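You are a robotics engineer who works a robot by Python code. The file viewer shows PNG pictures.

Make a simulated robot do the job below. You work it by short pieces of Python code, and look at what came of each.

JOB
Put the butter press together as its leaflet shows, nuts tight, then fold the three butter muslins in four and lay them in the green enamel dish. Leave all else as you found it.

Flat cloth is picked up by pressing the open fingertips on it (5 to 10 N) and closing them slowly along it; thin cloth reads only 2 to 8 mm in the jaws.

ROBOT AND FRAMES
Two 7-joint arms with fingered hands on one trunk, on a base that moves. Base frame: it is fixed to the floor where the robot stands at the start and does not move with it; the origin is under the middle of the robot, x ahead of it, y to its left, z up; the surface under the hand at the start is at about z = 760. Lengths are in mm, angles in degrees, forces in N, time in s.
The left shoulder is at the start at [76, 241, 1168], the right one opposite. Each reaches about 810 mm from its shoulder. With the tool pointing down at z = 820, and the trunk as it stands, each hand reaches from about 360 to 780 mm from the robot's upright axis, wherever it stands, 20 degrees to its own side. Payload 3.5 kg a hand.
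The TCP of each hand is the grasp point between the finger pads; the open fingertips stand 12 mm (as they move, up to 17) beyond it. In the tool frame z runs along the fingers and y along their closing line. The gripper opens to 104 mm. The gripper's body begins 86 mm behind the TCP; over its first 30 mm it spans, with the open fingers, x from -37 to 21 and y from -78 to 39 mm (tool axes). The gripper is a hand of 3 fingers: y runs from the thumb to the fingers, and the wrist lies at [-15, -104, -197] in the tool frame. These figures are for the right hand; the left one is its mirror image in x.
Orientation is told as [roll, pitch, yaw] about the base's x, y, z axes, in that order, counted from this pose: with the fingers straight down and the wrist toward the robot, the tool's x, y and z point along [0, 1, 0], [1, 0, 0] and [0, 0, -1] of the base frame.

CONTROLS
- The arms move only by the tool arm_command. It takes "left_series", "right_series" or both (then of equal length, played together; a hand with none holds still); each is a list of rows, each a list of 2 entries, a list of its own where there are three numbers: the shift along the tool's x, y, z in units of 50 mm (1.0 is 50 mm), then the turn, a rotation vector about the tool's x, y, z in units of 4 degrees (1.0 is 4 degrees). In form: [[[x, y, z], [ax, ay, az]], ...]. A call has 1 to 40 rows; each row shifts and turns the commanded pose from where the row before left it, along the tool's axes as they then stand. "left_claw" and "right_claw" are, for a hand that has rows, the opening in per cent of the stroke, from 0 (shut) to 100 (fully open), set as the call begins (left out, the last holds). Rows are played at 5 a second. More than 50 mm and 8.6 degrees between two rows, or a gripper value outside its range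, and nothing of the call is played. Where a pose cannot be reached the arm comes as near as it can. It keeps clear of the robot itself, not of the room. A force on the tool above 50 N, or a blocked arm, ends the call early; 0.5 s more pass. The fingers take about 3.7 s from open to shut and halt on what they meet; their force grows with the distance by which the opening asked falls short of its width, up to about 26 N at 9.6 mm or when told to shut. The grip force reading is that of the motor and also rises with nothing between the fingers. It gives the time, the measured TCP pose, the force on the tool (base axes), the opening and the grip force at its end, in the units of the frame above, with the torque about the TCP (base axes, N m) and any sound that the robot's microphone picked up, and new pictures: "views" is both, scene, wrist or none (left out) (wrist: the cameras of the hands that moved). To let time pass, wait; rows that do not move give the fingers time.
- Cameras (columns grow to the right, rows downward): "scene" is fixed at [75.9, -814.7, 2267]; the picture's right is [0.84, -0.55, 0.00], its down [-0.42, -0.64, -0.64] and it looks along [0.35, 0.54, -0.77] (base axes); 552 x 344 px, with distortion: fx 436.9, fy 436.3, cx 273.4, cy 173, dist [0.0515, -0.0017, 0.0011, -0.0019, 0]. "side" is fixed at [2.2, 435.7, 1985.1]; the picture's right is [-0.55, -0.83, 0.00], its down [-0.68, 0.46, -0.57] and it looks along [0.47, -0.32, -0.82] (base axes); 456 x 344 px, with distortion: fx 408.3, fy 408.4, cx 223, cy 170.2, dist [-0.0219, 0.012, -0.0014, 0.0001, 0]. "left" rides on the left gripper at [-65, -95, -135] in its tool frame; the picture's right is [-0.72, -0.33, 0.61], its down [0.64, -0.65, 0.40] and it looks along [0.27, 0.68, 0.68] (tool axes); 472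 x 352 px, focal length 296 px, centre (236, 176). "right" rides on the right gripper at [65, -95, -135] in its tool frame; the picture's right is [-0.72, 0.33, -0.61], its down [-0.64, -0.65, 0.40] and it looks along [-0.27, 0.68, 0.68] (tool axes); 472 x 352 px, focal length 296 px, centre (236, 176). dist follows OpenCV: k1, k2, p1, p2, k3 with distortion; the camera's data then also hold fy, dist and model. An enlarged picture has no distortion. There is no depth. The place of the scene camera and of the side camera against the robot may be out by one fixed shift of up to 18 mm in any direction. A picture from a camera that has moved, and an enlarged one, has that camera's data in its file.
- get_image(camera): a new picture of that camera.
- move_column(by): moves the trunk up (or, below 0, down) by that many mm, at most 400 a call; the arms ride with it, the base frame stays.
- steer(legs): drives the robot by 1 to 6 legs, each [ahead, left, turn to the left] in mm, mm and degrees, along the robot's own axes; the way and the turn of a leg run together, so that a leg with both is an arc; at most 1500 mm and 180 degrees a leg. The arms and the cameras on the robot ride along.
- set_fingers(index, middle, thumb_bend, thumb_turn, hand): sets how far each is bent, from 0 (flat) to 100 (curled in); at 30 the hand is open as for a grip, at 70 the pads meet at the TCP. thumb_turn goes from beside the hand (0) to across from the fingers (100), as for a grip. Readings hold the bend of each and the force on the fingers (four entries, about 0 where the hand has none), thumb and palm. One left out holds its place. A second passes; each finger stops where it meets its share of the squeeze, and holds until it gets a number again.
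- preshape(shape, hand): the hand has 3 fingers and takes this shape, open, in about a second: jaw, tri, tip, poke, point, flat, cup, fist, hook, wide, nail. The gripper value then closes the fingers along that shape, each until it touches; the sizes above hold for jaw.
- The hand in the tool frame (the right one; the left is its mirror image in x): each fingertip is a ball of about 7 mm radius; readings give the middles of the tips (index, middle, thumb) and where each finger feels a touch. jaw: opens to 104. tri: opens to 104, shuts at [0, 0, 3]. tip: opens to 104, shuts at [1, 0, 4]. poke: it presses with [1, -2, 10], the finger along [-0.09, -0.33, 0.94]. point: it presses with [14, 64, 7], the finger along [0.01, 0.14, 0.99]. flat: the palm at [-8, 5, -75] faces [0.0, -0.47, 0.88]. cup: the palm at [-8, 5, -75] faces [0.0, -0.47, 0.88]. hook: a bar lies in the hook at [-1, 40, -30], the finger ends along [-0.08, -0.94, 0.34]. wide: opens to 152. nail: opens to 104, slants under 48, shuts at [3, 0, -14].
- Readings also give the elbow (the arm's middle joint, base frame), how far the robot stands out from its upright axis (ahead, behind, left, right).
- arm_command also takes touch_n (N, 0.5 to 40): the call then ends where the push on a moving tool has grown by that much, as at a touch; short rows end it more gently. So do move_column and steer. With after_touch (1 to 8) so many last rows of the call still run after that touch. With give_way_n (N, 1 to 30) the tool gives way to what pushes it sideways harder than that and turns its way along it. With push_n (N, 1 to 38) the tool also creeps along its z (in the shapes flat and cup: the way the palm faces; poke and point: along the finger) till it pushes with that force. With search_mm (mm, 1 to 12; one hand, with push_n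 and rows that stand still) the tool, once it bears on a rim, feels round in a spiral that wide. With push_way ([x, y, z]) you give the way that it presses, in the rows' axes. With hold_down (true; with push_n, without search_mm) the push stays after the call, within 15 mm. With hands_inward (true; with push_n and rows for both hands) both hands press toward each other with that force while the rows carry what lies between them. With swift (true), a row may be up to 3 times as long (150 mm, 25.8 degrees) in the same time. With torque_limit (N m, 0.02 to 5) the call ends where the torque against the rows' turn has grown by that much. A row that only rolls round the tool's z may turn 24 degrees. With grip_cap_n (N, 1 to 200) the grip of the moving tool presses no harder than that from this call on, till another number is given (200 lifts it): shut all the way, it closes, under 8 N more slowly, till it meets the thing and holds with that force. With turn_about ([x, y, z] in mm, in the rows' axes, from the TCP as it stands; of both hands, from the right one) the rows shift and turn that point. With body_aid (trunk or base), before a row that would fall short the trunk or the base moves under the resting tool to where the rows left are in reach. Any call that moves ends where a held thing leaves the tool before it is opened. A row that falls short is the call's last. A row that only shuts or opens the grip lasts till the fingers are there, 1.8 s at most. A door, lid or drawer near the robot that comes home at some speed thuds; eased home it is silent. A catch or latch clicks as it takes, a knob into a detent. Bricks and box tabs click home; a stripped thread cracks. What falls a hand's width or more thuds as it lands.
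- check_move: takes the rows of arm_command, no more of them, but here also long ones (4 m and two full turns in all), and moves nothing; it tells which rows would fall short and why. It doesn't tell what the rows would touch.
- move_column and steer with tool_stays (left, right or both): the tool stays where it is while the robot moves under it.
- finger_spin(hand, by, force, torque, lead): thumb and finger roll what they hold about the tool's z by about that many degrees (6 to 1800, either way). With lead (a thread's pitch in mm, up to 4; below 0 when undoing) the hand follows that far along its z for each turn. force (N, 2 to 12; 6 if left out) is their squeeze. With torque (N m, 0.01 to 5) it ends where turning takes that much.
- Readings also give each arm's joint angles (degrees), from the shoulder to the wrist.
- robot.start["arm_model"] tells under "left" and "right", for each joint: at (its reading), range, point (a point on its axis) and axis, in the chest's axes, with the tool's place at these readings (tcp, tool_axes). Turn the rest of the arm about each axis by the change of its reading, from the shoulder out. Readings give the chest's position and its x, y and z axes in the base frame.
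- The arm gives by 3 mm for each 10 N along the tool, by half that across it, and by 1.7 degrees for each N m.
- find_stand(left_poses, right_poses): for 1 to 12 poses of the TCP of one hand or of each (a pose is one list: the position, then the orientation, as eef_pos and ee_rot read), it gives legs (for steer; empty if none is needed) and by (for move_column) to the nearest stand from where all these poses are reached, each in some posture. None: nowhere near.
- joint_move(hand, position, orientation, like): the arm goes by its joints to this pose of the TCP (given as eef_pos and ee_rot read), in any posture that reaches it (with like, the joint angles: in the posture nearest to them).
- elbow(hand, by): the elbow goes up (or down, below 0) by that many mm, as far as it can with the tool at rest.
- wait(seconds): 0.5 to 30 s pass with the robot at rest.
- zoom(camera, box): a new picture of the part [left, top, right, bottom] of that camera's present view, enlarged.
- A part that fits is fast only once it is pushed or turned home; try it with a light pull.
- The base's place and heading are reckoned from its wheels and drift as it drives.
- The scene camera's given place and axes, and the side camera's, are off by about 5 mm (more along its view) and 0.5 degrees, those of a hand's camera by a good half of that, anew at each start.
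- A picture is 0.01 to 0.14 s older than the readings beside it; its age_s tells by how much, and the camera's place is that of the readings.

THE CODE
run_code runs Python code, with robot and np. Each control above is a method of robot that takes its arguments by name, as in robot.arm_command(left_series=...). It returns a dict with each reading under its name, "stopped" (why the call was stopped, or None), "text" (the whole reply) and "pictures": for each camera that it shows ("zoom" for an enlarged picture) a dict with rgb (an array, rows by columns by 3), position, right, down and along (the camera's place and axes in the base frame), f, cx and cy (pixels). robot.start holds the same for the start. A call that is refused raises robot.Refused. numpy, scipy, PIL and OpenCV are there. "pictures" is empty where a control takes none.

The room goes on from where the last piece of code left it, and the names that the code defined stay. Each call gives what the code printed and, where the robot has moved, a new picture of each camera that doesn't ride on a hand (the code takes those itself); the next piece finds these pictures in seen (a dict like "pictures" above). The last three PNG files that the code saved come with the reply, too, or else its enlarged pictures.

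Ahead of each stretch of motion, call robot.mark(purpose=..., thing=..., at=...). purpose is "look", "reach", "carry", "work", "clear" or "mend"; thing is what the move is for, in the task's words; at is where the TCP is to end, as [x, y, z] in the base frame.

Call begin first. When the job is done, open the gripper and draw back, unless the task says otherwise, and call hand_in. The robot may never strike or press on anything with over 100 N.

Request:
begin()

```text
The code runs in /workdir/runs/start0.
t: 0.0
left_eef_pos: [416.6, 248.3, 962.1]
left_ee_rot: [0.0, 0.1, -0.1]
left_ft_force: [0.0, 0.0, 0.0]
left_ft_torque: [0.0, 0.0, 0.0]
left_finger_gap: 103.7
left_finger_force: 0.0
left_shape: jaw
left_bend: [30.0, 30.0, 30.0, 97.0]
left_finger forces: [0.0, 0.0, 0.0, 0.1, 0.1, 0.0]
left_fingertips: [[-5.9, 58.4, 2.3], [11.8, 58.5, 4.1], [0.1, -59.6, 2.2]]
left_joint angles: [32.3, 36.8, -11.3, 143.4, 35.4, -114.8, 39.2]
left_elbow: [199.0, 417.0, 955.0]
right_eef_pos: [558.2, -136.6, 955.0]
right_ee_rot: [-0.1, 0.0, 0.1]
right_ft_force: [0.0, 0.0, 0.0]
right_ft_torque: [0.0, 0.0, 0.0]
right_finger_gap: 103.7
right_finger_force: 0.1
right_shape: jaw
right_bend: [30.0, 30.0, 30.0, 97.0]
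right_finger forces: [0.0, 0.0, 0.1, 0.1, 0.0, 0.1]
right_fingertips: [[6.2, 57.4, 3.1], [-11.3, 59.1, 3.9], [-0.1, -59.2, 2.2]]
right_joint angles: [65.6, 28.2, -50.0, 107.9, 33.2, -97.8, 52.5]
right_elbow: [317.0, -364.0, 1032.0]
trunk travel left (down, up): [-266.0, 489.0]
robot x, y, heading: [2.4, -0.5, -0.2]
stands out: [630.0, 240.0, 490.0, 440.0]
chest position: [56.4, 0.0, 1171.5]
chest axes: [[0.9877, 0.0, -0.1566], [0.0, 1.0, 0.0], [0.1566, 0.0, 0.9877]]
at 0 s; pictures: scene, side
```

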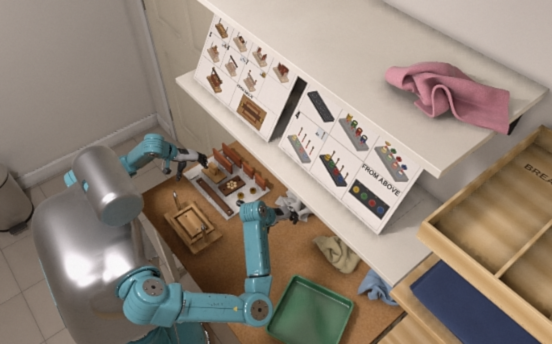

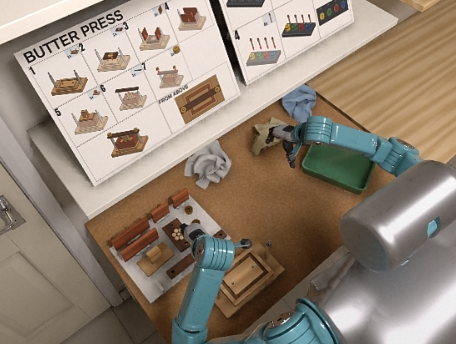

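```python
from PIL import Image
import cv2, json
def save(p,name,scale=1):
    im=Image.fromarray(p['rgb'] if isinstance(p,dict) else p)
    if scale!=1: im=im.resize((int(im.width*scale),int(im.height*scale)),Image.LANCZOS)
    im.save(name)
print(robot.start.keys())
print(robot.start['arm_model'])
z=robot.zoom(camera='side',box=[10,0,250,190]); p=z['pictures']['zoom']; print(p['rgb'].shape, {k:v for k,v in p.items() if k!='rgb'}); save(p,'a.png')
z=robot.zoom(camera='side',box=[90,180,300,330]); save(z['pictures']['zoom'],'b.png')
z=robot.zoom(camera='scene',box=[140,130,300,270]); save(z['pictures']['zoom'],'c.png')
print(z['text'])
```

```text
dict_keys(['stopped', 'text', 't', 'left_eef_pos', 'left_ee_rot', 'left_ft_force', 'left_ft_torque', 'left_finger_gap', 'left_finger_force', 'left_shape', 'left_bend', 'left_finger forces', 'left_fingertips', 'left_joint angles', 'left_elbow', 'right_eef_pos', 'right_ee_rot', 'right_ft_force', 'right_ft_torque', 'right_finger_gap', 'right_finger_force', 'right_shape', 'right_bend', 'right_finger forces', 'right_fingertips', 'right_joint angles', 'right_elbow', 'trunk travel left (down, up)', 'robot x, y, heading', 'stands out', 'chest position', 'chest axes', 'pictures', 'arm_model'])
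{'left': {'at': [32.34, 36.82, -11.27, 143.4, 35.43, -114.79, 39.19], 'range': [[-66.0, 170.0], [-23.0, 147.0], [-147.0, 147.0], [2.0, 144.0], [-164.0, 164.0], [-115.0, 115.0], [-172.0, 172.0]], 'point': [[20.0, 173.5, 0.0], [20.0, 240.5, 0.0], [58.7, 294.7, -61.2], [174.8, 416.8, -191.8], [219.4, 372.3, -122.5], [254.9, 263.5, 28.3], [294.4, 263.5, -10.0]], 'axis': [[0.0, -1.0, 0.0], [0.8449, 0.0, 0.5349], [-0.4282, -0.5993, 0.6763], [0.1493, -0.7851, -0.6011], [-0.1876, 0.5744, -0.7968], [-0.4411, -0.774, -0.4542], [-0.7181, 0.0009, 0.6959]], 'slides': [False, False, False, False, False, False, False], 'tcp': [388.5, 248.3, -150.4], 'tool_axes': [[0.0018, 1.0, 0.0005], [0.988, -0.0018, 0.1547], [0.1547, 0.0002, -0.988]]}, 'right': {'at': [65.61, 28.25, -50.02, 107.89, 33.23, -97.76, 52.51], 'range': [[-66.0, 170.0], [-23.0, 147.0], [-147.0, 147.0], [2.0, 144.0], [-164.0, 164.0], [-115.0, 115.0], [-172.0, 172.0]], 'point': [[20.0, -173.5, 0.0], [20.0, -240.5, 0.0], [92.6, -283.3, -32.9], [279.1, -363.9, -97.2], [334.8, -300.7, -56.4], [395.5, -151.5, 43.2], [435.1, -151.6, 5.0]], 'axis': [[0.0, -1.0, 0.0], [-0.4129, 0.0, -0.9108], [0.8023, -0.4733, -0.3637], [0.0395, -0.5659, 0.8235], [0.3203, 0.7878, 0.5261], [0.5517, -0.6066, 0.5724], [0.7198, -0.0005, -0.6942]], 'slides': [False, False, False, False, False, False, False], 'tcp': [529.6, -136.6, -135.3], 'tool_axes': [[-0.0015, 1.0, -0.0022], [0.9876, 0.0018, 0.157], [0.157, -0.0019, -0.9876]]}}
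(347, 456, 3) {'position': array([   2.2,  435.7, 1985.1]), 'right': array([-0.5536, -0.8328,  0.    ]), 'down': array([-0.6844,  0.455 , -0.5697]), 'along': array([ 0.4744, -0.3154, -0.8218]), 'f': 741.0, 'cx': 397.9, 'cy': 310.3, 'age_s': 0.043}
2.48 times; it has an f, cx and cy of its own
at 0 s; pictures: a.png, b.png, c.png
```

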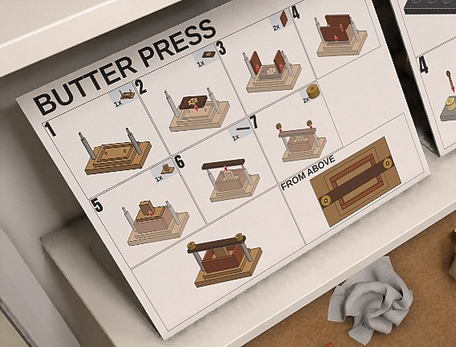

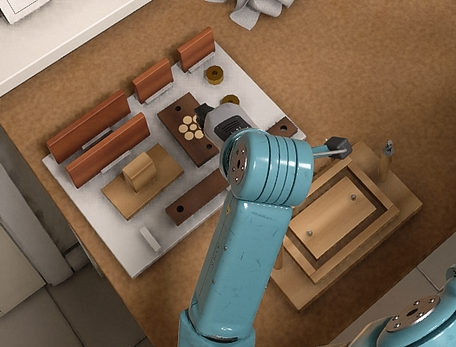

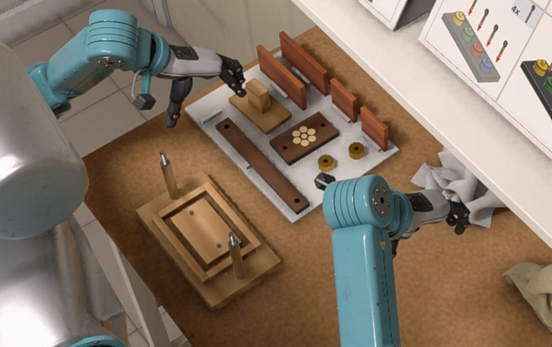

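```python
def zm(cam,box,name=None,scale=2):
    z=robot.zoom(camera=cam,box=box); p=z['pictures']['zoom']
    if name: save(p,name,scale)
    return p
zm('side',[25,35,135,115],'a.png'); zm('side',[115,0,225,80],'b.png'); zm('side',[50,85,160,165],'c.png')
```

```text
at 0 s; pictures: a.png, b.png, c.png
```

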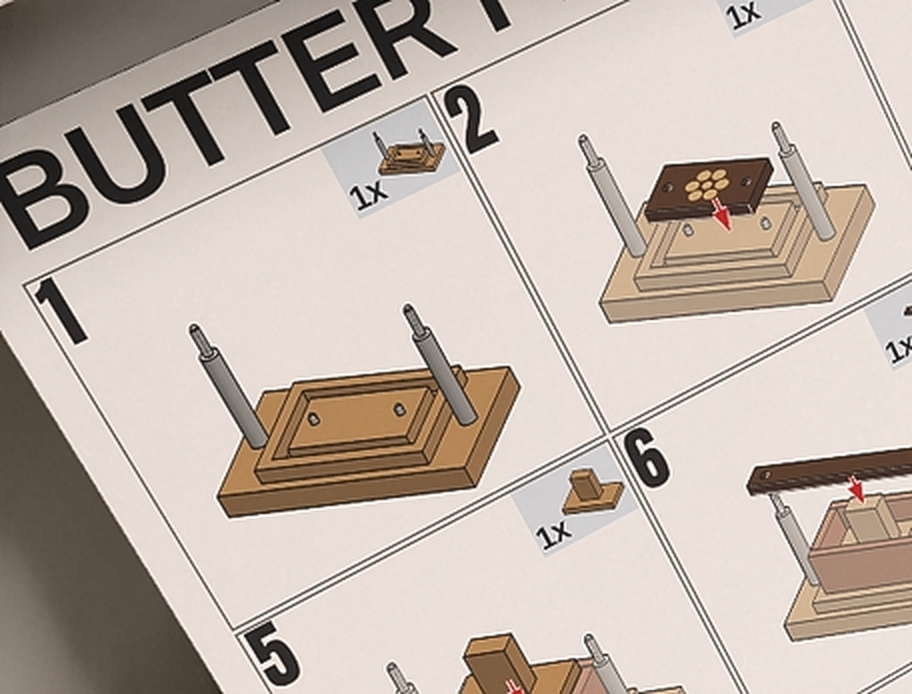

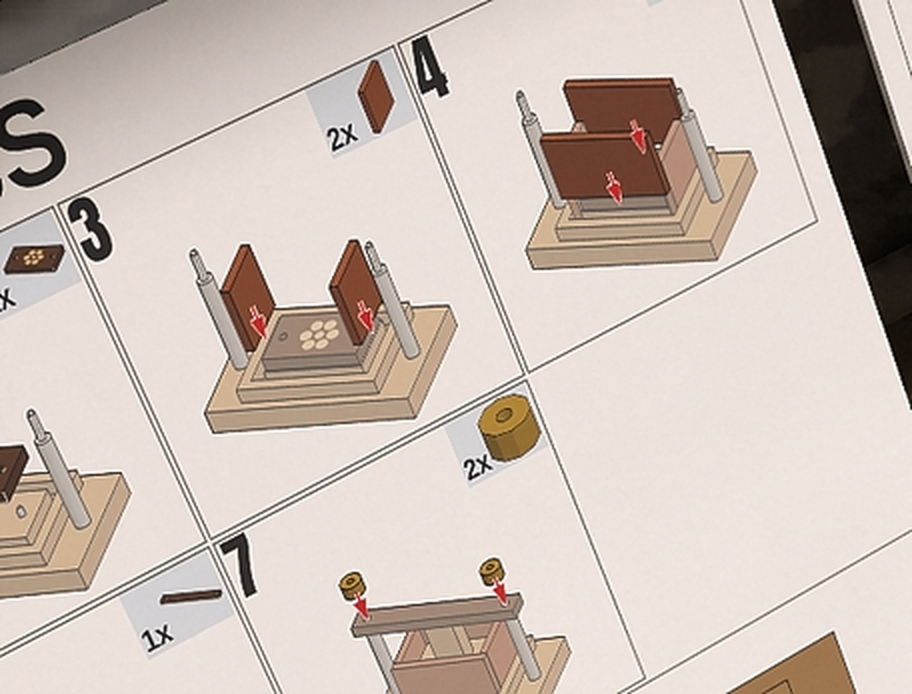

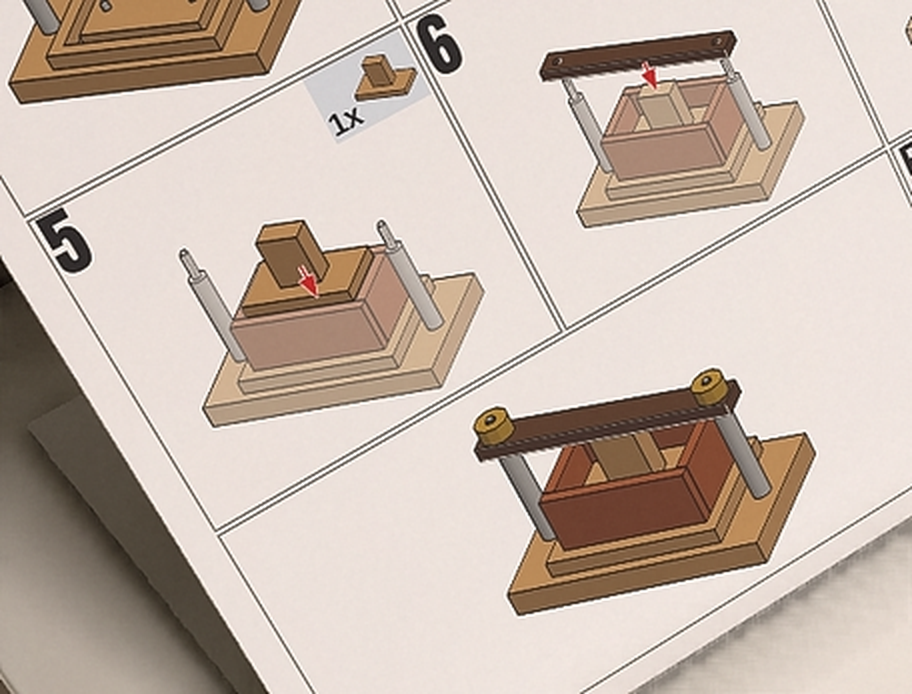

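```python
zm('side',[150,55,240,135],'a.png')
L=robot.get_image(camera='left')['pictures']['left']; save(L,'b.png',2)
R=robot.get_image(camera='right')['pictures']['right']; save(R,'c.png',2)
for p in (L,R): print({k:v for k,v in p.items() if k!='rgb'})
for k,p in robot.start['pictures'].items(): print(k,{k:v for k,v in p.items() if k!='rgb'})
```

```text
{'position': array([ 321.6,  183.3, 1097.2]), 'right': array([-0.3294, -0.7188, -0.6122]), 'down': array([-0.6522,  0.6421, -0.403 ]), 'along': array([ 0.6828,  0.2665, -0.6803]), 'f': 295.9, 'cx': 236.0, 'cy': 176.0, 'age_s': 0.019}
{'position': array([ 463.7,  -71.7, 1089.3]), 'right': array([ 0.327 , -0.7173,  0.6153]), 'down': array([-0.652 , -0.6426, -0.4025]), 'along': array([ 0.684 , -0.2696, -0.6778]), 'f': 295.9, 'cx': 236.0, 'cy': 176.0, 'age_s': 0.035}
scene {'position': array([  75.9, -814.7, 2267. ]), 'right': array([ 0.8373, -0.5467,  0.    ]), 'down': array([-0.4198, -0.643 , -0.6405]), 'along': array([ 0.3502,  0.5363, -0.7679]), 'f': 436.9, 'cx': 273.4, 'cy': 173.0, 'fy': 436.3, 'dist': array([ 0.0515, -0.0017,  0.0011, -0.0019,  0.    ]), 'model': 'radial', 'age_s': 0.051}
right {'position': array([ 463.7,  -71.7, 1089.3]), 'right': array([ 0.327 , -0.7173,  0.6153]), 'down': array([-0.652 , -0.6426, -0.4025]), 'along': array([ 0.684 , -0.2696, -0.6778]), 'f': 295.9, 'cx': 236.0, 'cy': 176.0, 'age_s': 0.035}
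left {'position': array([ 321.6,  183.3, 1097.2]), 'right': array([-0.3294, -0.7188, -0.6122]), 'down': array([-0.6522,  0.6421, -0.403 ]), 'along': array([ 0.6828,  0.2665, -0.6803]), 'f': 295.9, 'cx': 236.0, 'cy': 176.0, 'age_s': 0.019}
side {'position': array([   2.2,  435.7, 1985.1]), 'right': array([-0.5536, -0.8328,  0.    ]), 'down': array([-0.6844,  0.455 , -0.5697]), 'along': array([ 0.4744, -0.3154, -0.8218]), 'f': 408.3, 'cx': 223.0, 'cy': 170.2, 'fy': 408.4, 'dist': array([-0.0219,  0.012 , -0.0014,  0.0001,  0.    ]), 'model': 'radial', 'age_s': 0.043}
at 0 s; pictures: a.png, b.png, c.png
```

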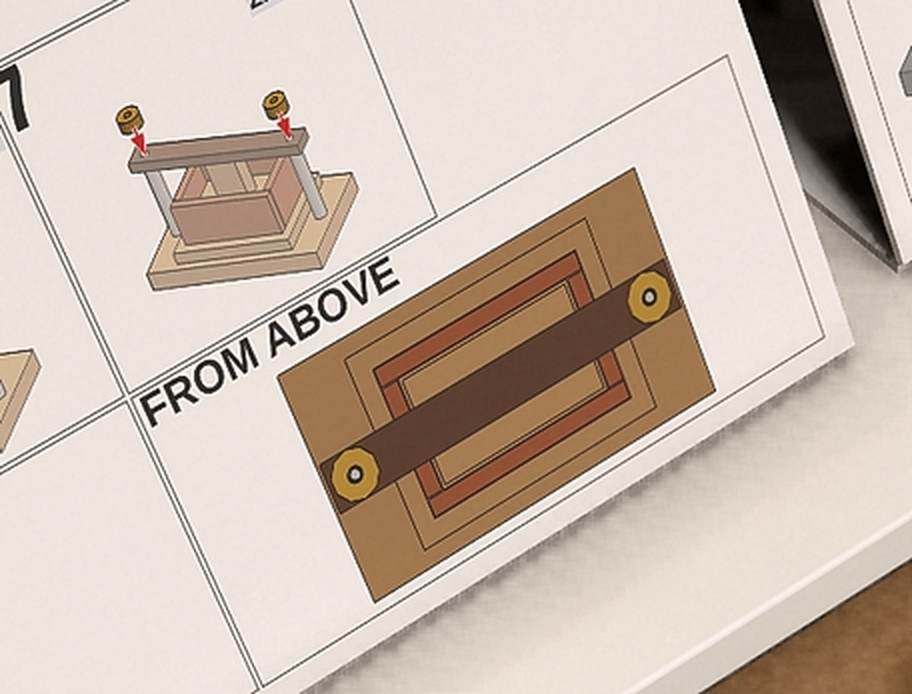

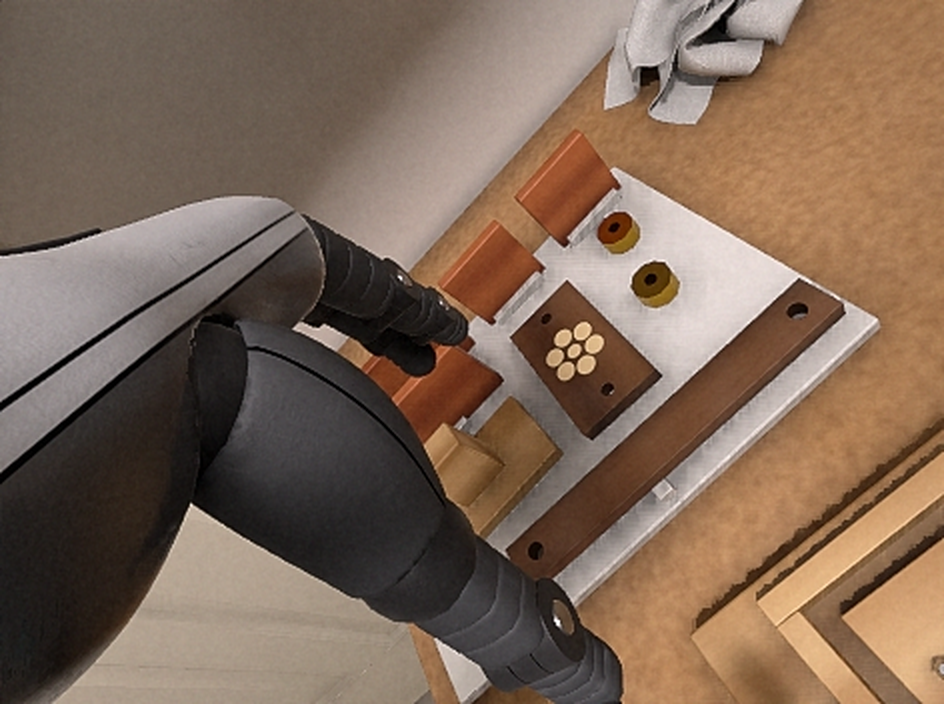

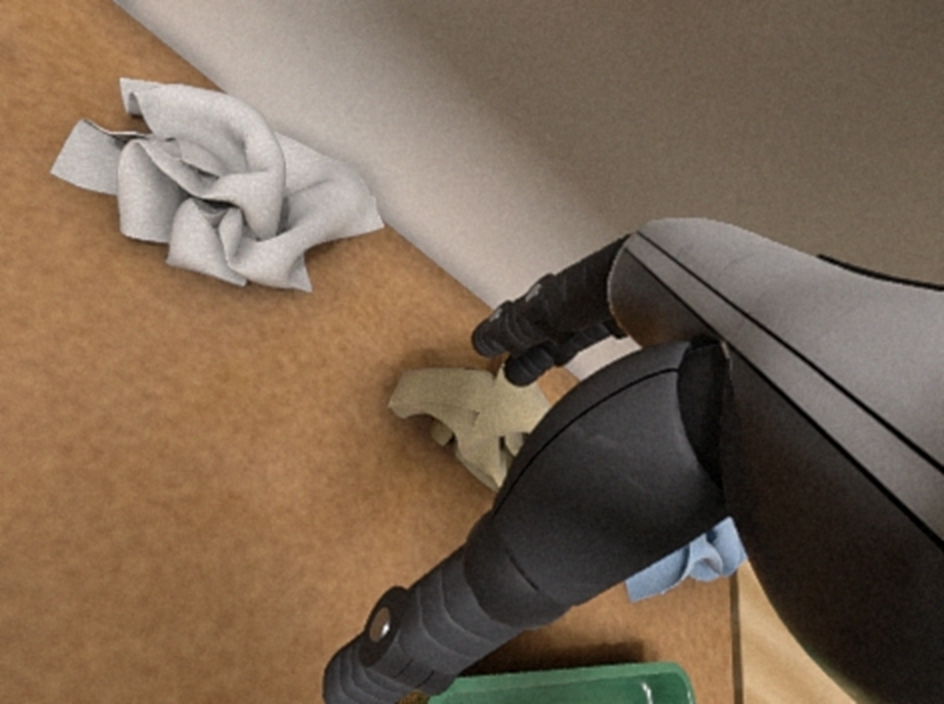

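```python
from scipy.spatial.transform import Rotation as Rot
def ray(p,u,v):
    if 'dist' in p:
        K=np.array([[p['f'],0,p['cx']],[0,p.get('fy',p['f']),p['cy']],[0,0,1.]])
        x,y=cv2.undistortPoints(np.array([[[u,v]]],float),K,np.array(p['dist'],float))[0,0]
    else:
        x=(u-p['cx'])/p['f']; y=(v-p['cy'])/p['f']
    d=np.array(p['along'])+x*np.array(p['right'])+y*np.array(p['down'])
    return np.array(p['position'],float), d/np.linalg.norm(d)
def hit(p,u,v,z):
    o,d=ray(p,u,v); return o+d*(z-o[2])/d[2]
def proj(p,X):
    X=np.asarray(X,float); d=X-np.array(p['position'])
    zc=d@np.array(p['along']); x=d@np.array(p['right'])/zc; y=d@np.array(p['down'])/zc
    if 'dist' in p:
        k1,k2,p1,p2,k3=p['dist']; r2=x*x+y*y; rr=1+k1*r2+k2*r2**2+k3*r2**3
        x,y=x*rr+2*p1*x*y+p2*(r2+2*x*x), y*rr+p1*(r2+2*y*y)+2*p2*x*y
    return np.stack([p['cx']+p['f']*x,p['cy']+p.get('fy',p['f'])*y],-1)
def tri(obs):
    A=np.zeros((3,3));b=np.zeros(3);rs=[]
    for p,u,v in obs:
        o,d=ray(p,u,v); M=np.eye(3)-np.outer(d,d); A+=M;b+=M@o;rs.append((o,M))
    X=np.linalg.solve(A,b); return X,[float(np.linalg.norm(M@(X-o))) for o,M in rs]
def ortho(p,xr,yr,z,s=2,grid=50,name=None):
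    # picture up = +x, picture left = +y
    xs=xr[1]-(np.arange(int((xr[1]-xr[0])*s))+.5)/s; ys=yr[1]-(np.arange(int((yr[1]-yr[0])*s))+.5)/s
    Y,X=np.meshgrid(ys,xs); P=np.stack([X,Y,np.full_like(X,z)],-1)
    uv=proj(p,P).astype(np.float32)
    im=cv2.remap(p['rgb'],uv[...,0],uv[...,1],cv2.INTER_CUBIC)
    im=np.ascontiguousarray(im)
    if grid:
        ov=im.copy()
        for x in range(int(np.ceil(xr[0]/grid))*grid,int(xr[1])+1,grid):
            r=int(round((xr[1]-x)*s-.5)); cv2.line(ov,(0,r),(im.shape[1],r),(0,255,255),1); cv2.putText(im,str(x),(2,r-2),0,0.4,(255,255,0),1); cv2.putText(ov,str(x),(2,r-2),0,0.4,(255,255,0),1)
        for y in range(int(np.ceil(yr[0]/grid))*grid,int(yr[1])+1,grid):
            c=int(round((yr[1]-y)*s-.5)); cv2.line(ov,(c,0),(c,im.shape[0]),(0,255,255),1); cv2.putText(im,str(y),(c+2,12),0,0.4,(255,255,0),1);cv2.putText(ov,str(y),(c+2,12),0,0.4,(255,255,0),1)
        im=cv2.addWeighted(im,.65,ov,.35,0)
    if name: Image.fromarray(im).save(name)
    return im
S0=robot.get_image(camera='scene')['pictures']['scene']; D0=robot.get_image(camera='side')['pictures']['side']
L0,R0=L,R
ortho(S0,(150,900),(-700,500),760,1,100,'a.png');ortho(D0,(150,900),(-700,500),760,1,100,'b.png')
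a=ortho(L0,(150,900),(-700,500),760,1,100);b=ortho(R0,(150,900),(-700,500),760,1,100)
c=a.copy(); c[:,500:]=b[:,500:]; save(c,'c.png')
```

```text
at 0 s; pictures: a.png, b.png, c.png
```

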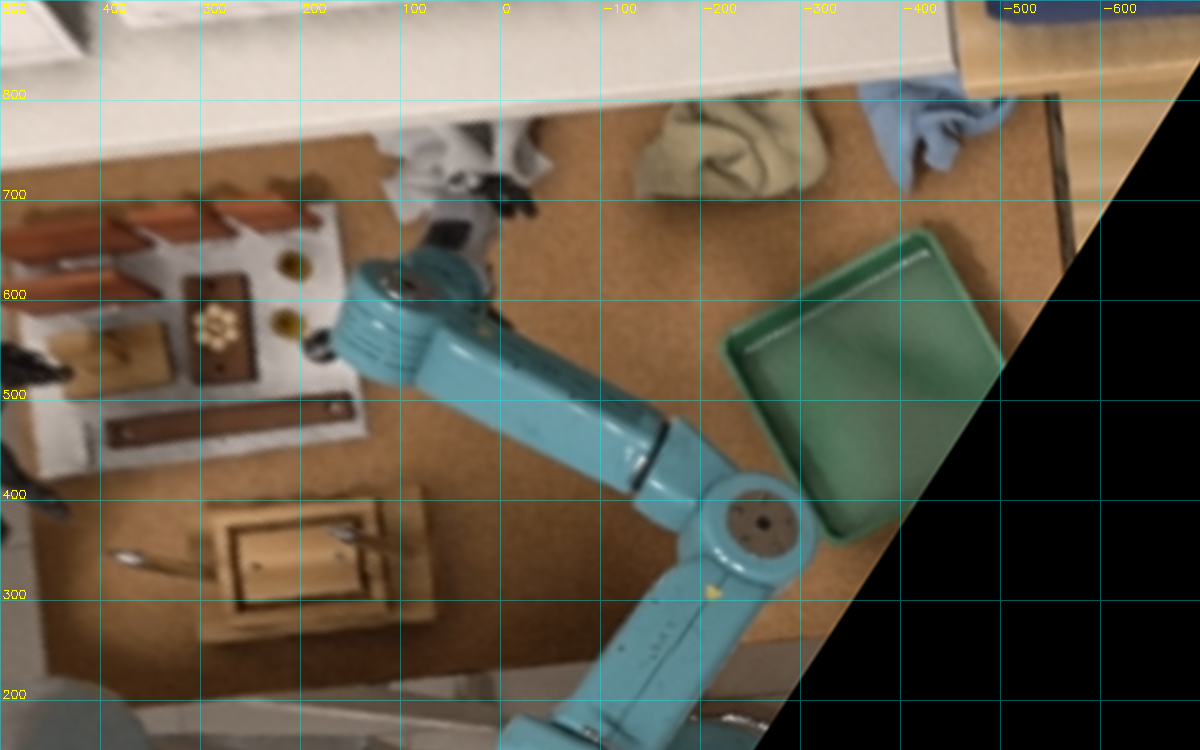

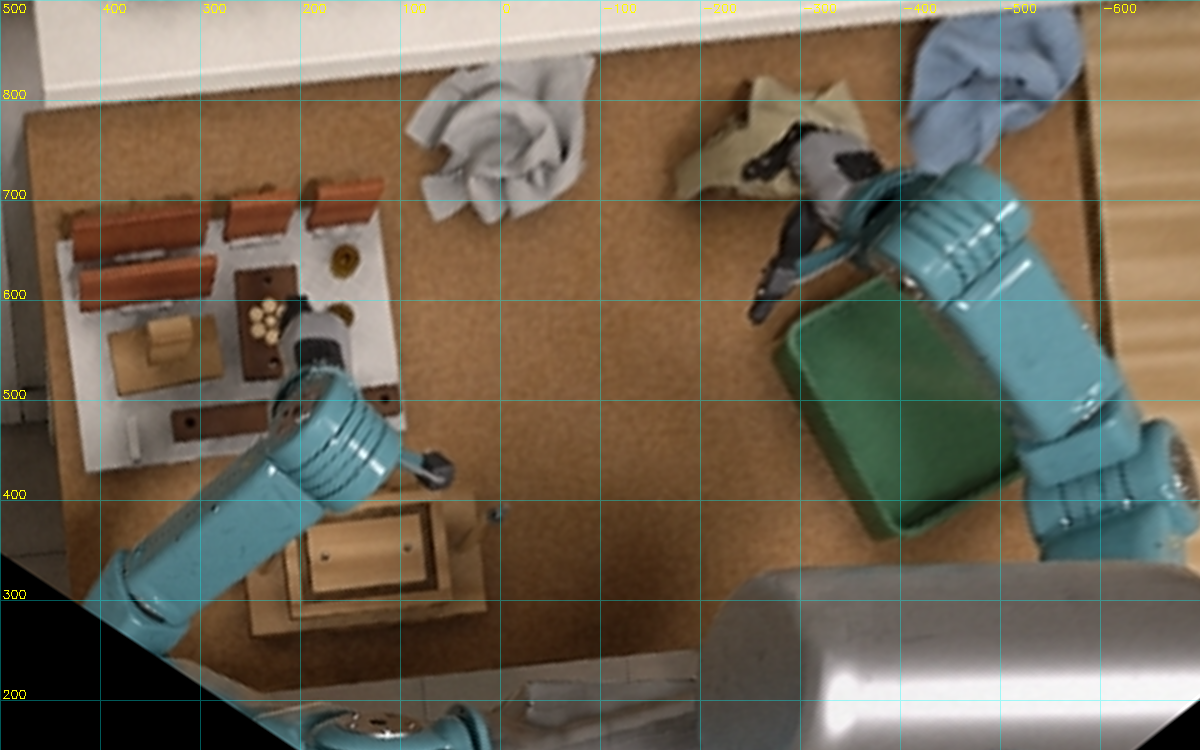

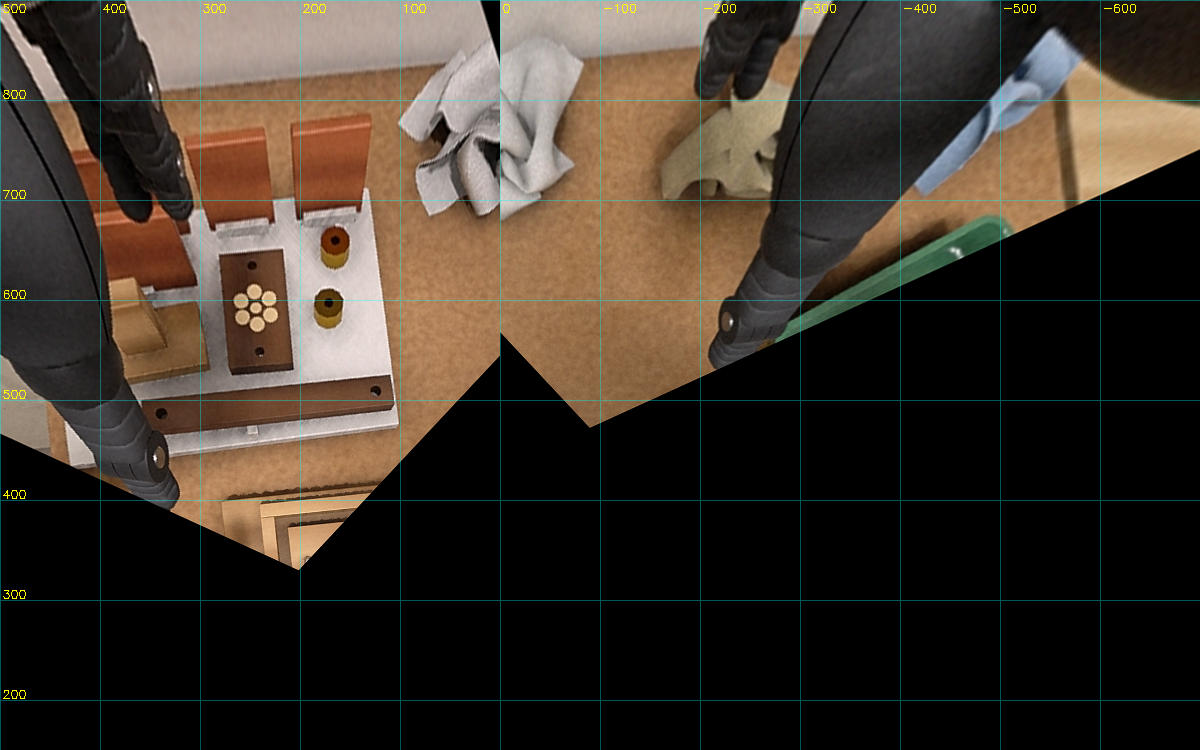

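```python
def zat(cam,X,half,name=None,scale=2,base=None):
    b=base or {'scene':S0,'side':D0}.get(cam)
    if b is None: b=robot.get_image(camera=cam)['pictures'][cam]
    u,v=proj(b,X); H,W=b['rgb'].shape[:2]
    hw=half; hh=half*H/W
    u=min(max(u,hw),W-hw); v=min(max(v,hh),H-hh)
    return zm(cam,[float(u-hw),float(v-hh),float(u+hw),float(v+hh)],name,scale)
zs=zat('scene',[570,290,770],50,'a.png'); zd=zat('side',[570,270,770],75,'b.png'); zl=zm('left',[220,50,460,310],'c.png')
for p in (zs,zd,zl): print(p['rgb'].shape,p['f'])
```

```text
(347, 552, 3) 2420.1
(347, 456, 3) 1235.5
(352, 472, 3) 400.7
at 0 s; pictures: a.png, b.png, c.png
```

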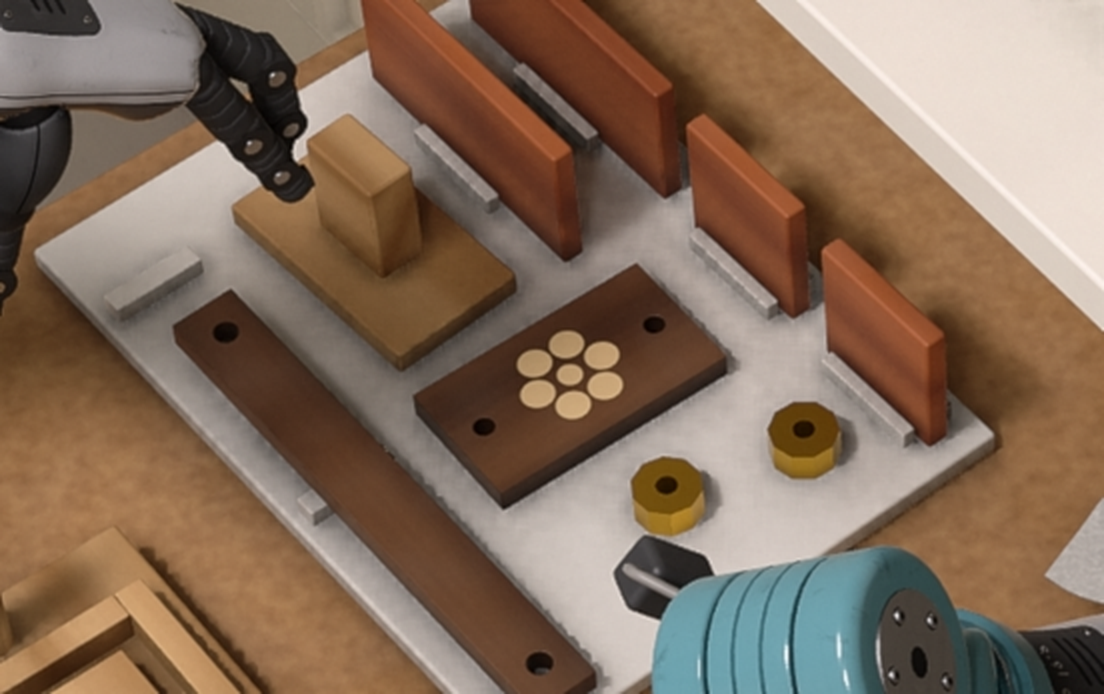

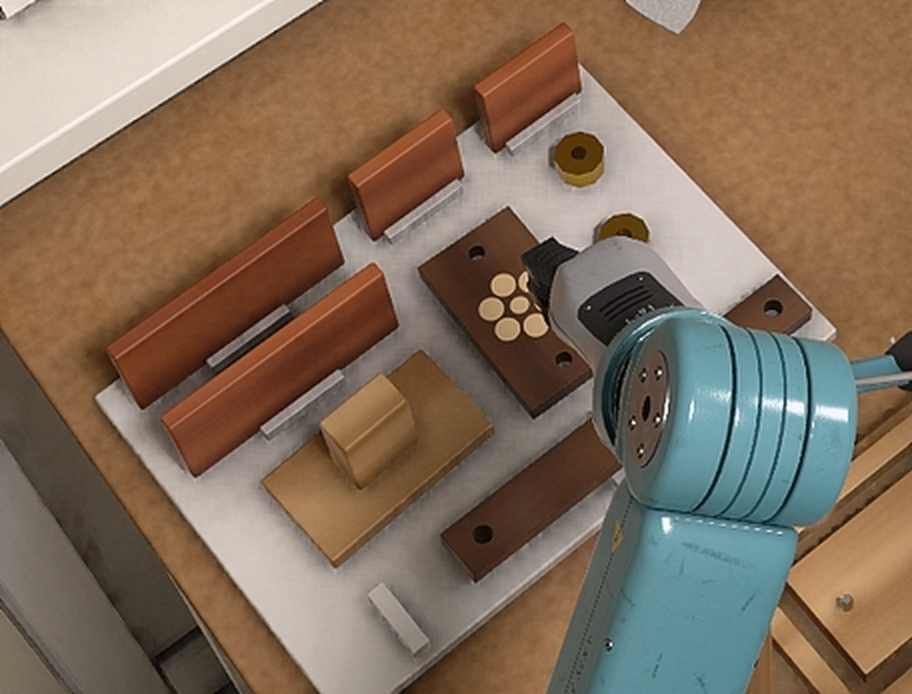

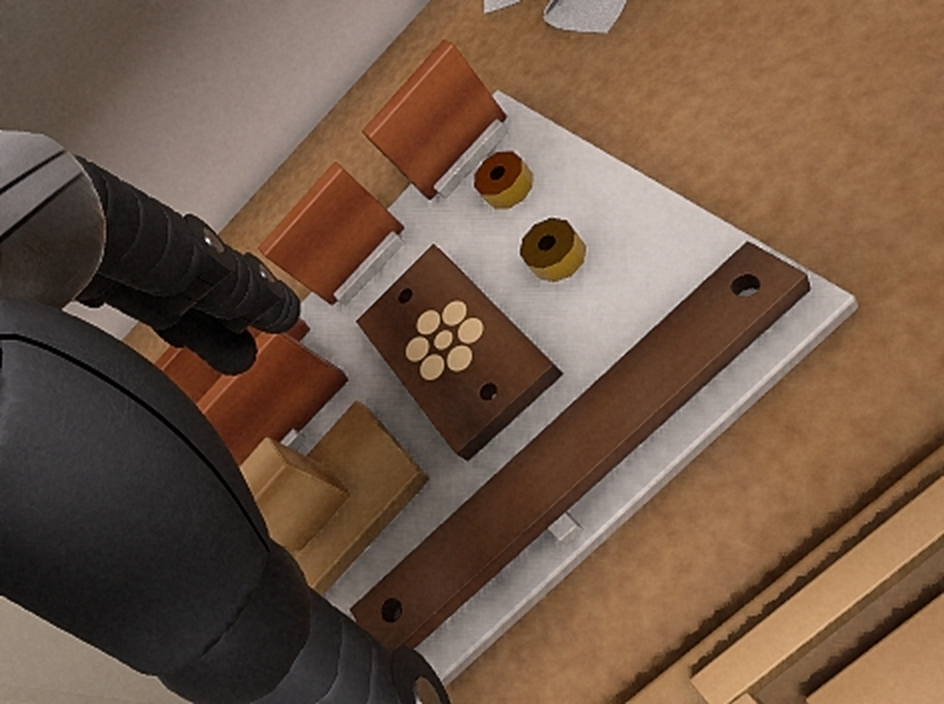

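```python
def h2(u,v,s=2): return ((u+.5)/s-.5,(v+.5)/s-.5)
OB={'ph_far':[(zs,654,324),(zd,477,252),(zl,405,296)],
'ph_near':[(zs,484,427),(zd,564,359),(zl,488,391)],
'flower':[(zs,569,374),(zd,519,305),(zl,444,340)],
'nut_far':[(zs,803,429),(zd,578,153),(zl,497,173)],
'nut_near':[(zs,667,485),(zl,547,243)],
'bh_l':[(zs,225,331),(zd,483,534),(zl,391,609)],
'bh_r':[(zs,540,663),(zd,773,308),(zl,746,285)]}
np.set_printoptions(precision=1,suppress=True,linewidth=160)
for k,o in OB.items():
    o2=[(p,)+h2(u,v) for p,u,v in o]
    print(k,tri(o2), 'sd',tri(o2[:2]))
zs2=zat('scene',[340,170,800],50,'a.png'); zd2=zat('side',[340,130,790],55,'b.png'); zl2=zm('left',[330,200,472,352],'c.png')
```

```text
ph_far (array([591. , 241.2, 812.9]), [5.237952503990851, 0.3336741175274153, 5.30285868620808]) sd (array([591.1, 242. , 817.9]), [2.0725437881932773, 2.0725437881932076])
ph_near (array([512.5, 233.4, 816.1]), [2.819534964326036, 1.2384470590721062, 3.054627510899968]) sd (array([512.9, 234.8, 817.1]), [1.4629438789363072, 1.4629438789364106])
flower (array([551.6, 237.6, 814.6]), [4.240757850644925, 0.6763633877238032, 4.59995992109422]) sd (array([552. , 238.9, 817.7]), [1.720276148719783, 1.7202761487194045])
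nut_far (array([612.8, 167.9, 812.3]), [4.540303686642993, 2.0449916335052776, 4.554215797612484]) sd (array([612.6, 167.2, 817.9]), [1.9411216709844668, 1.9411216709844965])
nut_near (array([557.3, 174.5, 812.2]), [3.193358589196849, 3.193358589196842]) sd (array([557.3, 174.5, 812.2]), [3.193358589196849, 3.193358589196842])
bh_l (array([450.2, 313.6, 830.7]), [5.046248933464603, 3.64608825568483, 7.732953995648841]) sd (array([448.2, 317.1, 833.6]), [1.2158051476595182, 1.215805147659506])
bh_r (array([478.5, 131.2, 814. ]), [1.1070100655499433, 2.4853229072438374, 2.247868223201636]) sd (array([477.9, 129.6, 815.9]), [1.263237084993197, 1.2632370849931898])
at 0 s; pictures: a.png, b.png, c.png
```

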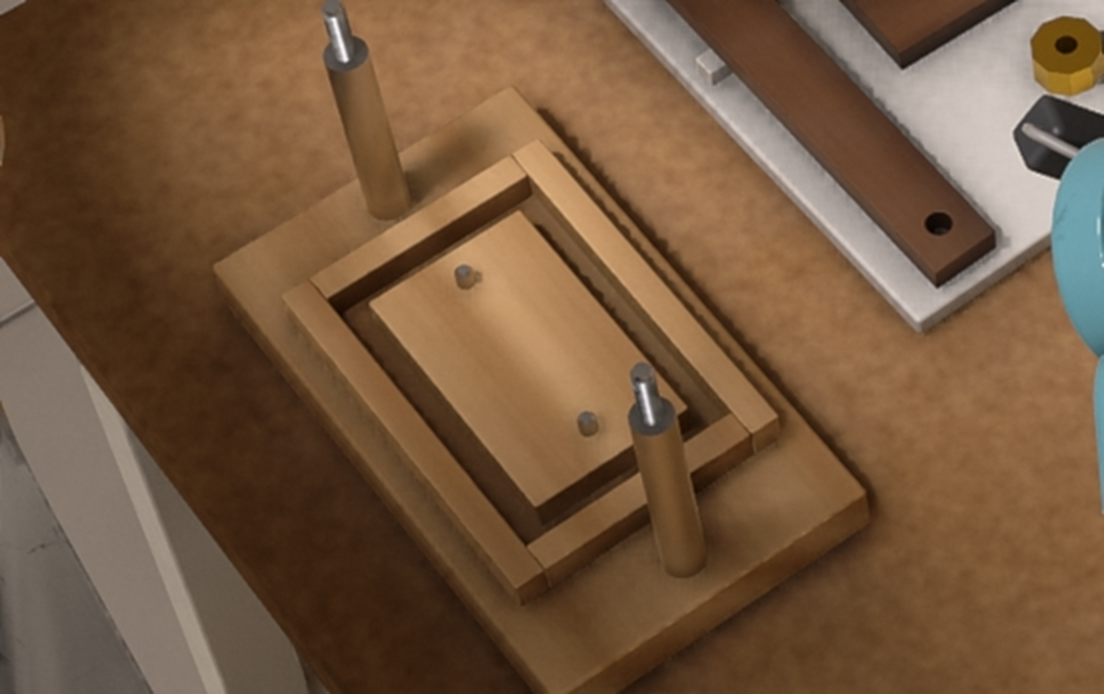

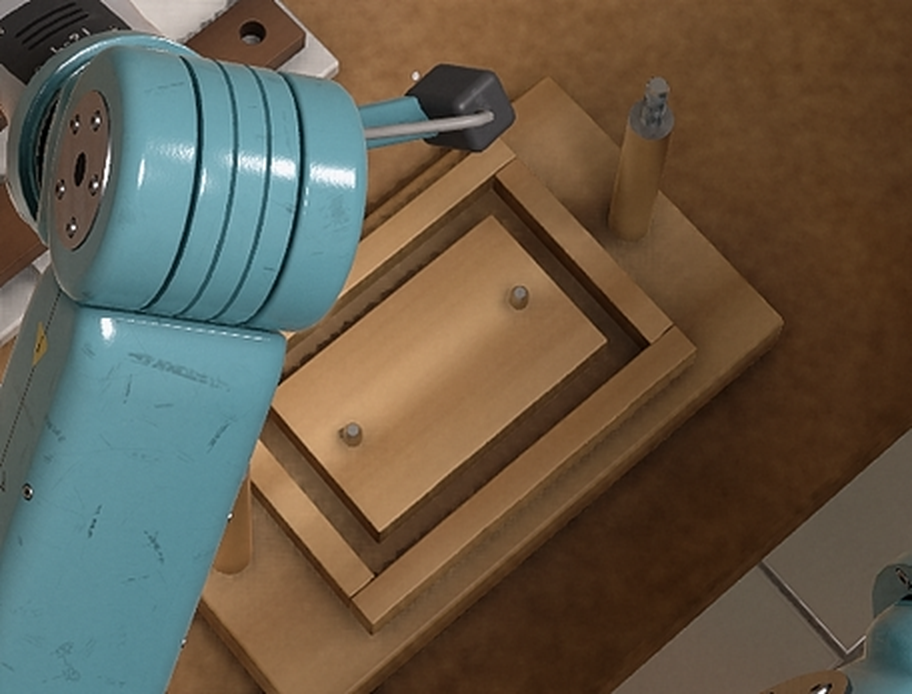

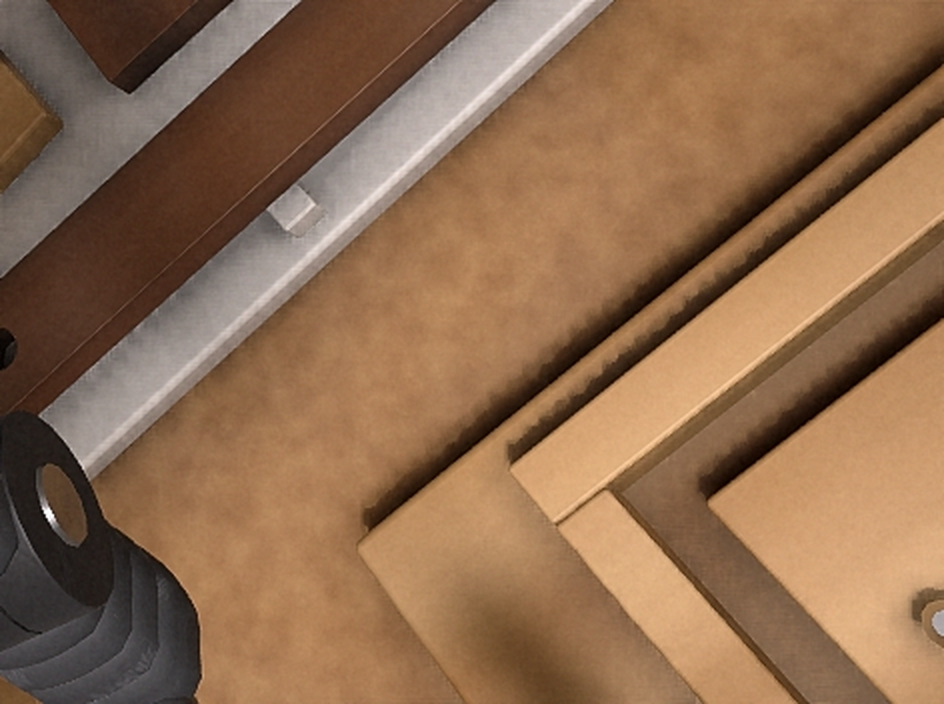

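```python
zl3=zm('left',[285,0,415,97],'a.png'); zr3=zm('right',[15,25,200,163],'b.png'); zd3=zat('side',[730,20,790],42,'c.png')
```

```text
at 0 s; pictures: a.png, b.png, c.png
```

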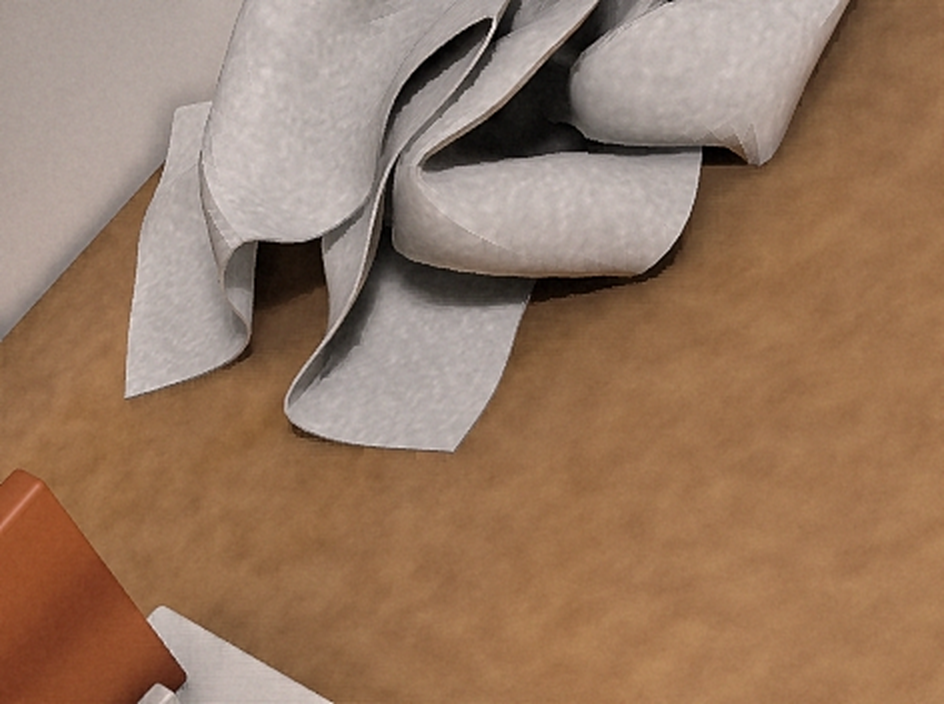

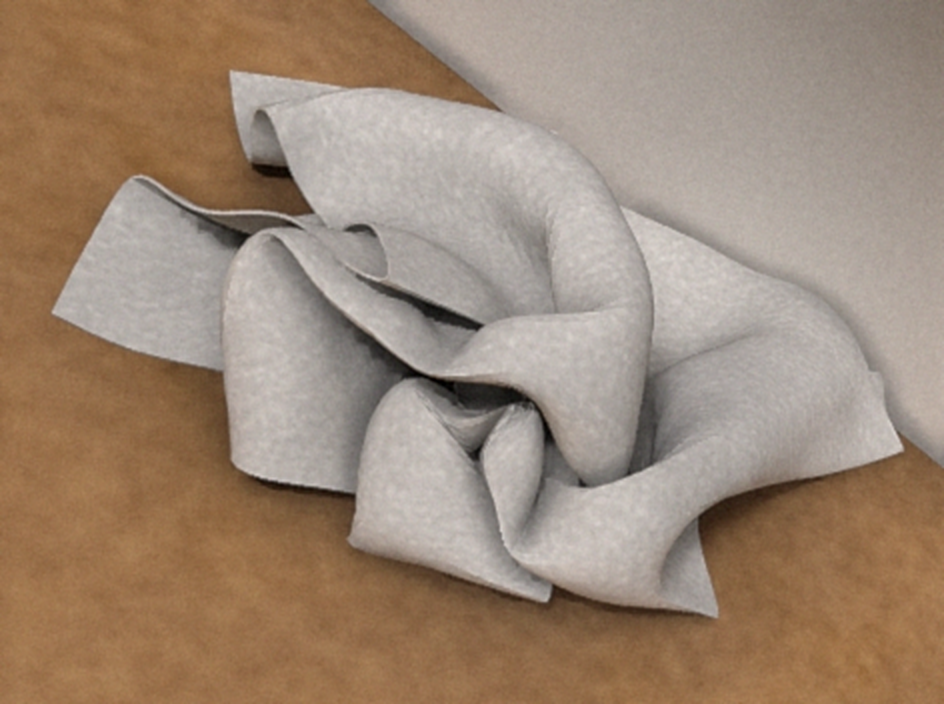

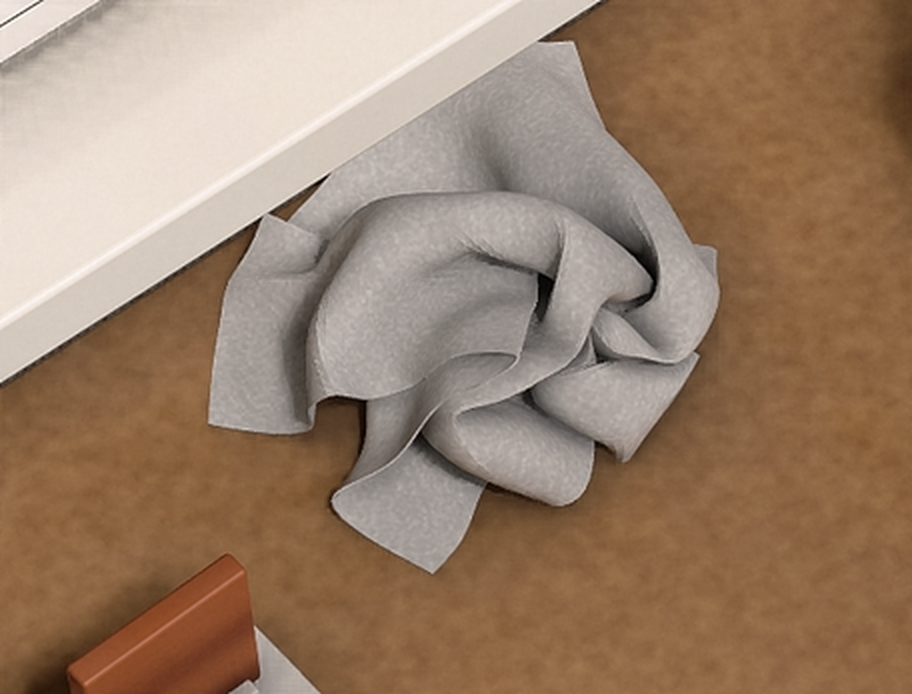

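```python
R0m=np.array([[0,1,0],[1,0,0],[0,0,-1.]]).T
def Rof(rpy): return Rot.from_euler('xyz',rpy,degrees=True).as_matrix()@R0m
def rpyof(Rm): return Rot.from_matrix(Rm@R0m.T).as_euler('xyz',degrees=True)
st=robot.start
def tipsW(st,h): return np.array(st[h+'_eef_pos'])+np.array(st[h+'_fingertips'])@Rof(st[h+'_ee_rot']).T
def mark(p,pts,name,scale=2,r=4,labels=None):
    im=np.array(Image.fromarray(p['rgb']).resize((int(p['rgb'].shape[1]*scale),int(p['rgb'].shape[0]*scale)),Image.LANCZOS))
    for i,X in enumerate(pts):
        u,v=(proj(p,X)+.5)*scale-.5
        if abs(u)<1e4 and abs(v)<1e4:
            cv2.circle(im,(int(round(u)),int(round(v))),r,(0,255,0),1)
            if labels: cv2.putText(im,str(labels[i]),(int(u)+5,int(v)-5),0,0.45,(0,255,0),1)
    Image.fromarray(im).save(name)
tl=tipsW(st,'left');tr=tipsW(st,'right');print(tl,tr)
zs4=zat('scene',[430,250,990],46); mark(zs4,list(tl)+[L0['position']],'a.png')
zs5=zat('scene',[600,-110,990],46); mark(zs5,list(tr)+[R0['position']],'b.png')
zd5=zat('side',[560,-136,990],40); mark(zd5,list(tr)+[R0['position']],'c.png')
```

```text
[[475.  242.3 959.7]
 [475.1 260.  957.9]
 [357.  248.5 960. ]] [[ 615.6 -130.3  951.9]
 [ 617.3 -147.8  951.1]
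 [ 499.  -136.8  952.8]]
at 0 s; pictures: a.png, b.png, c.png
```

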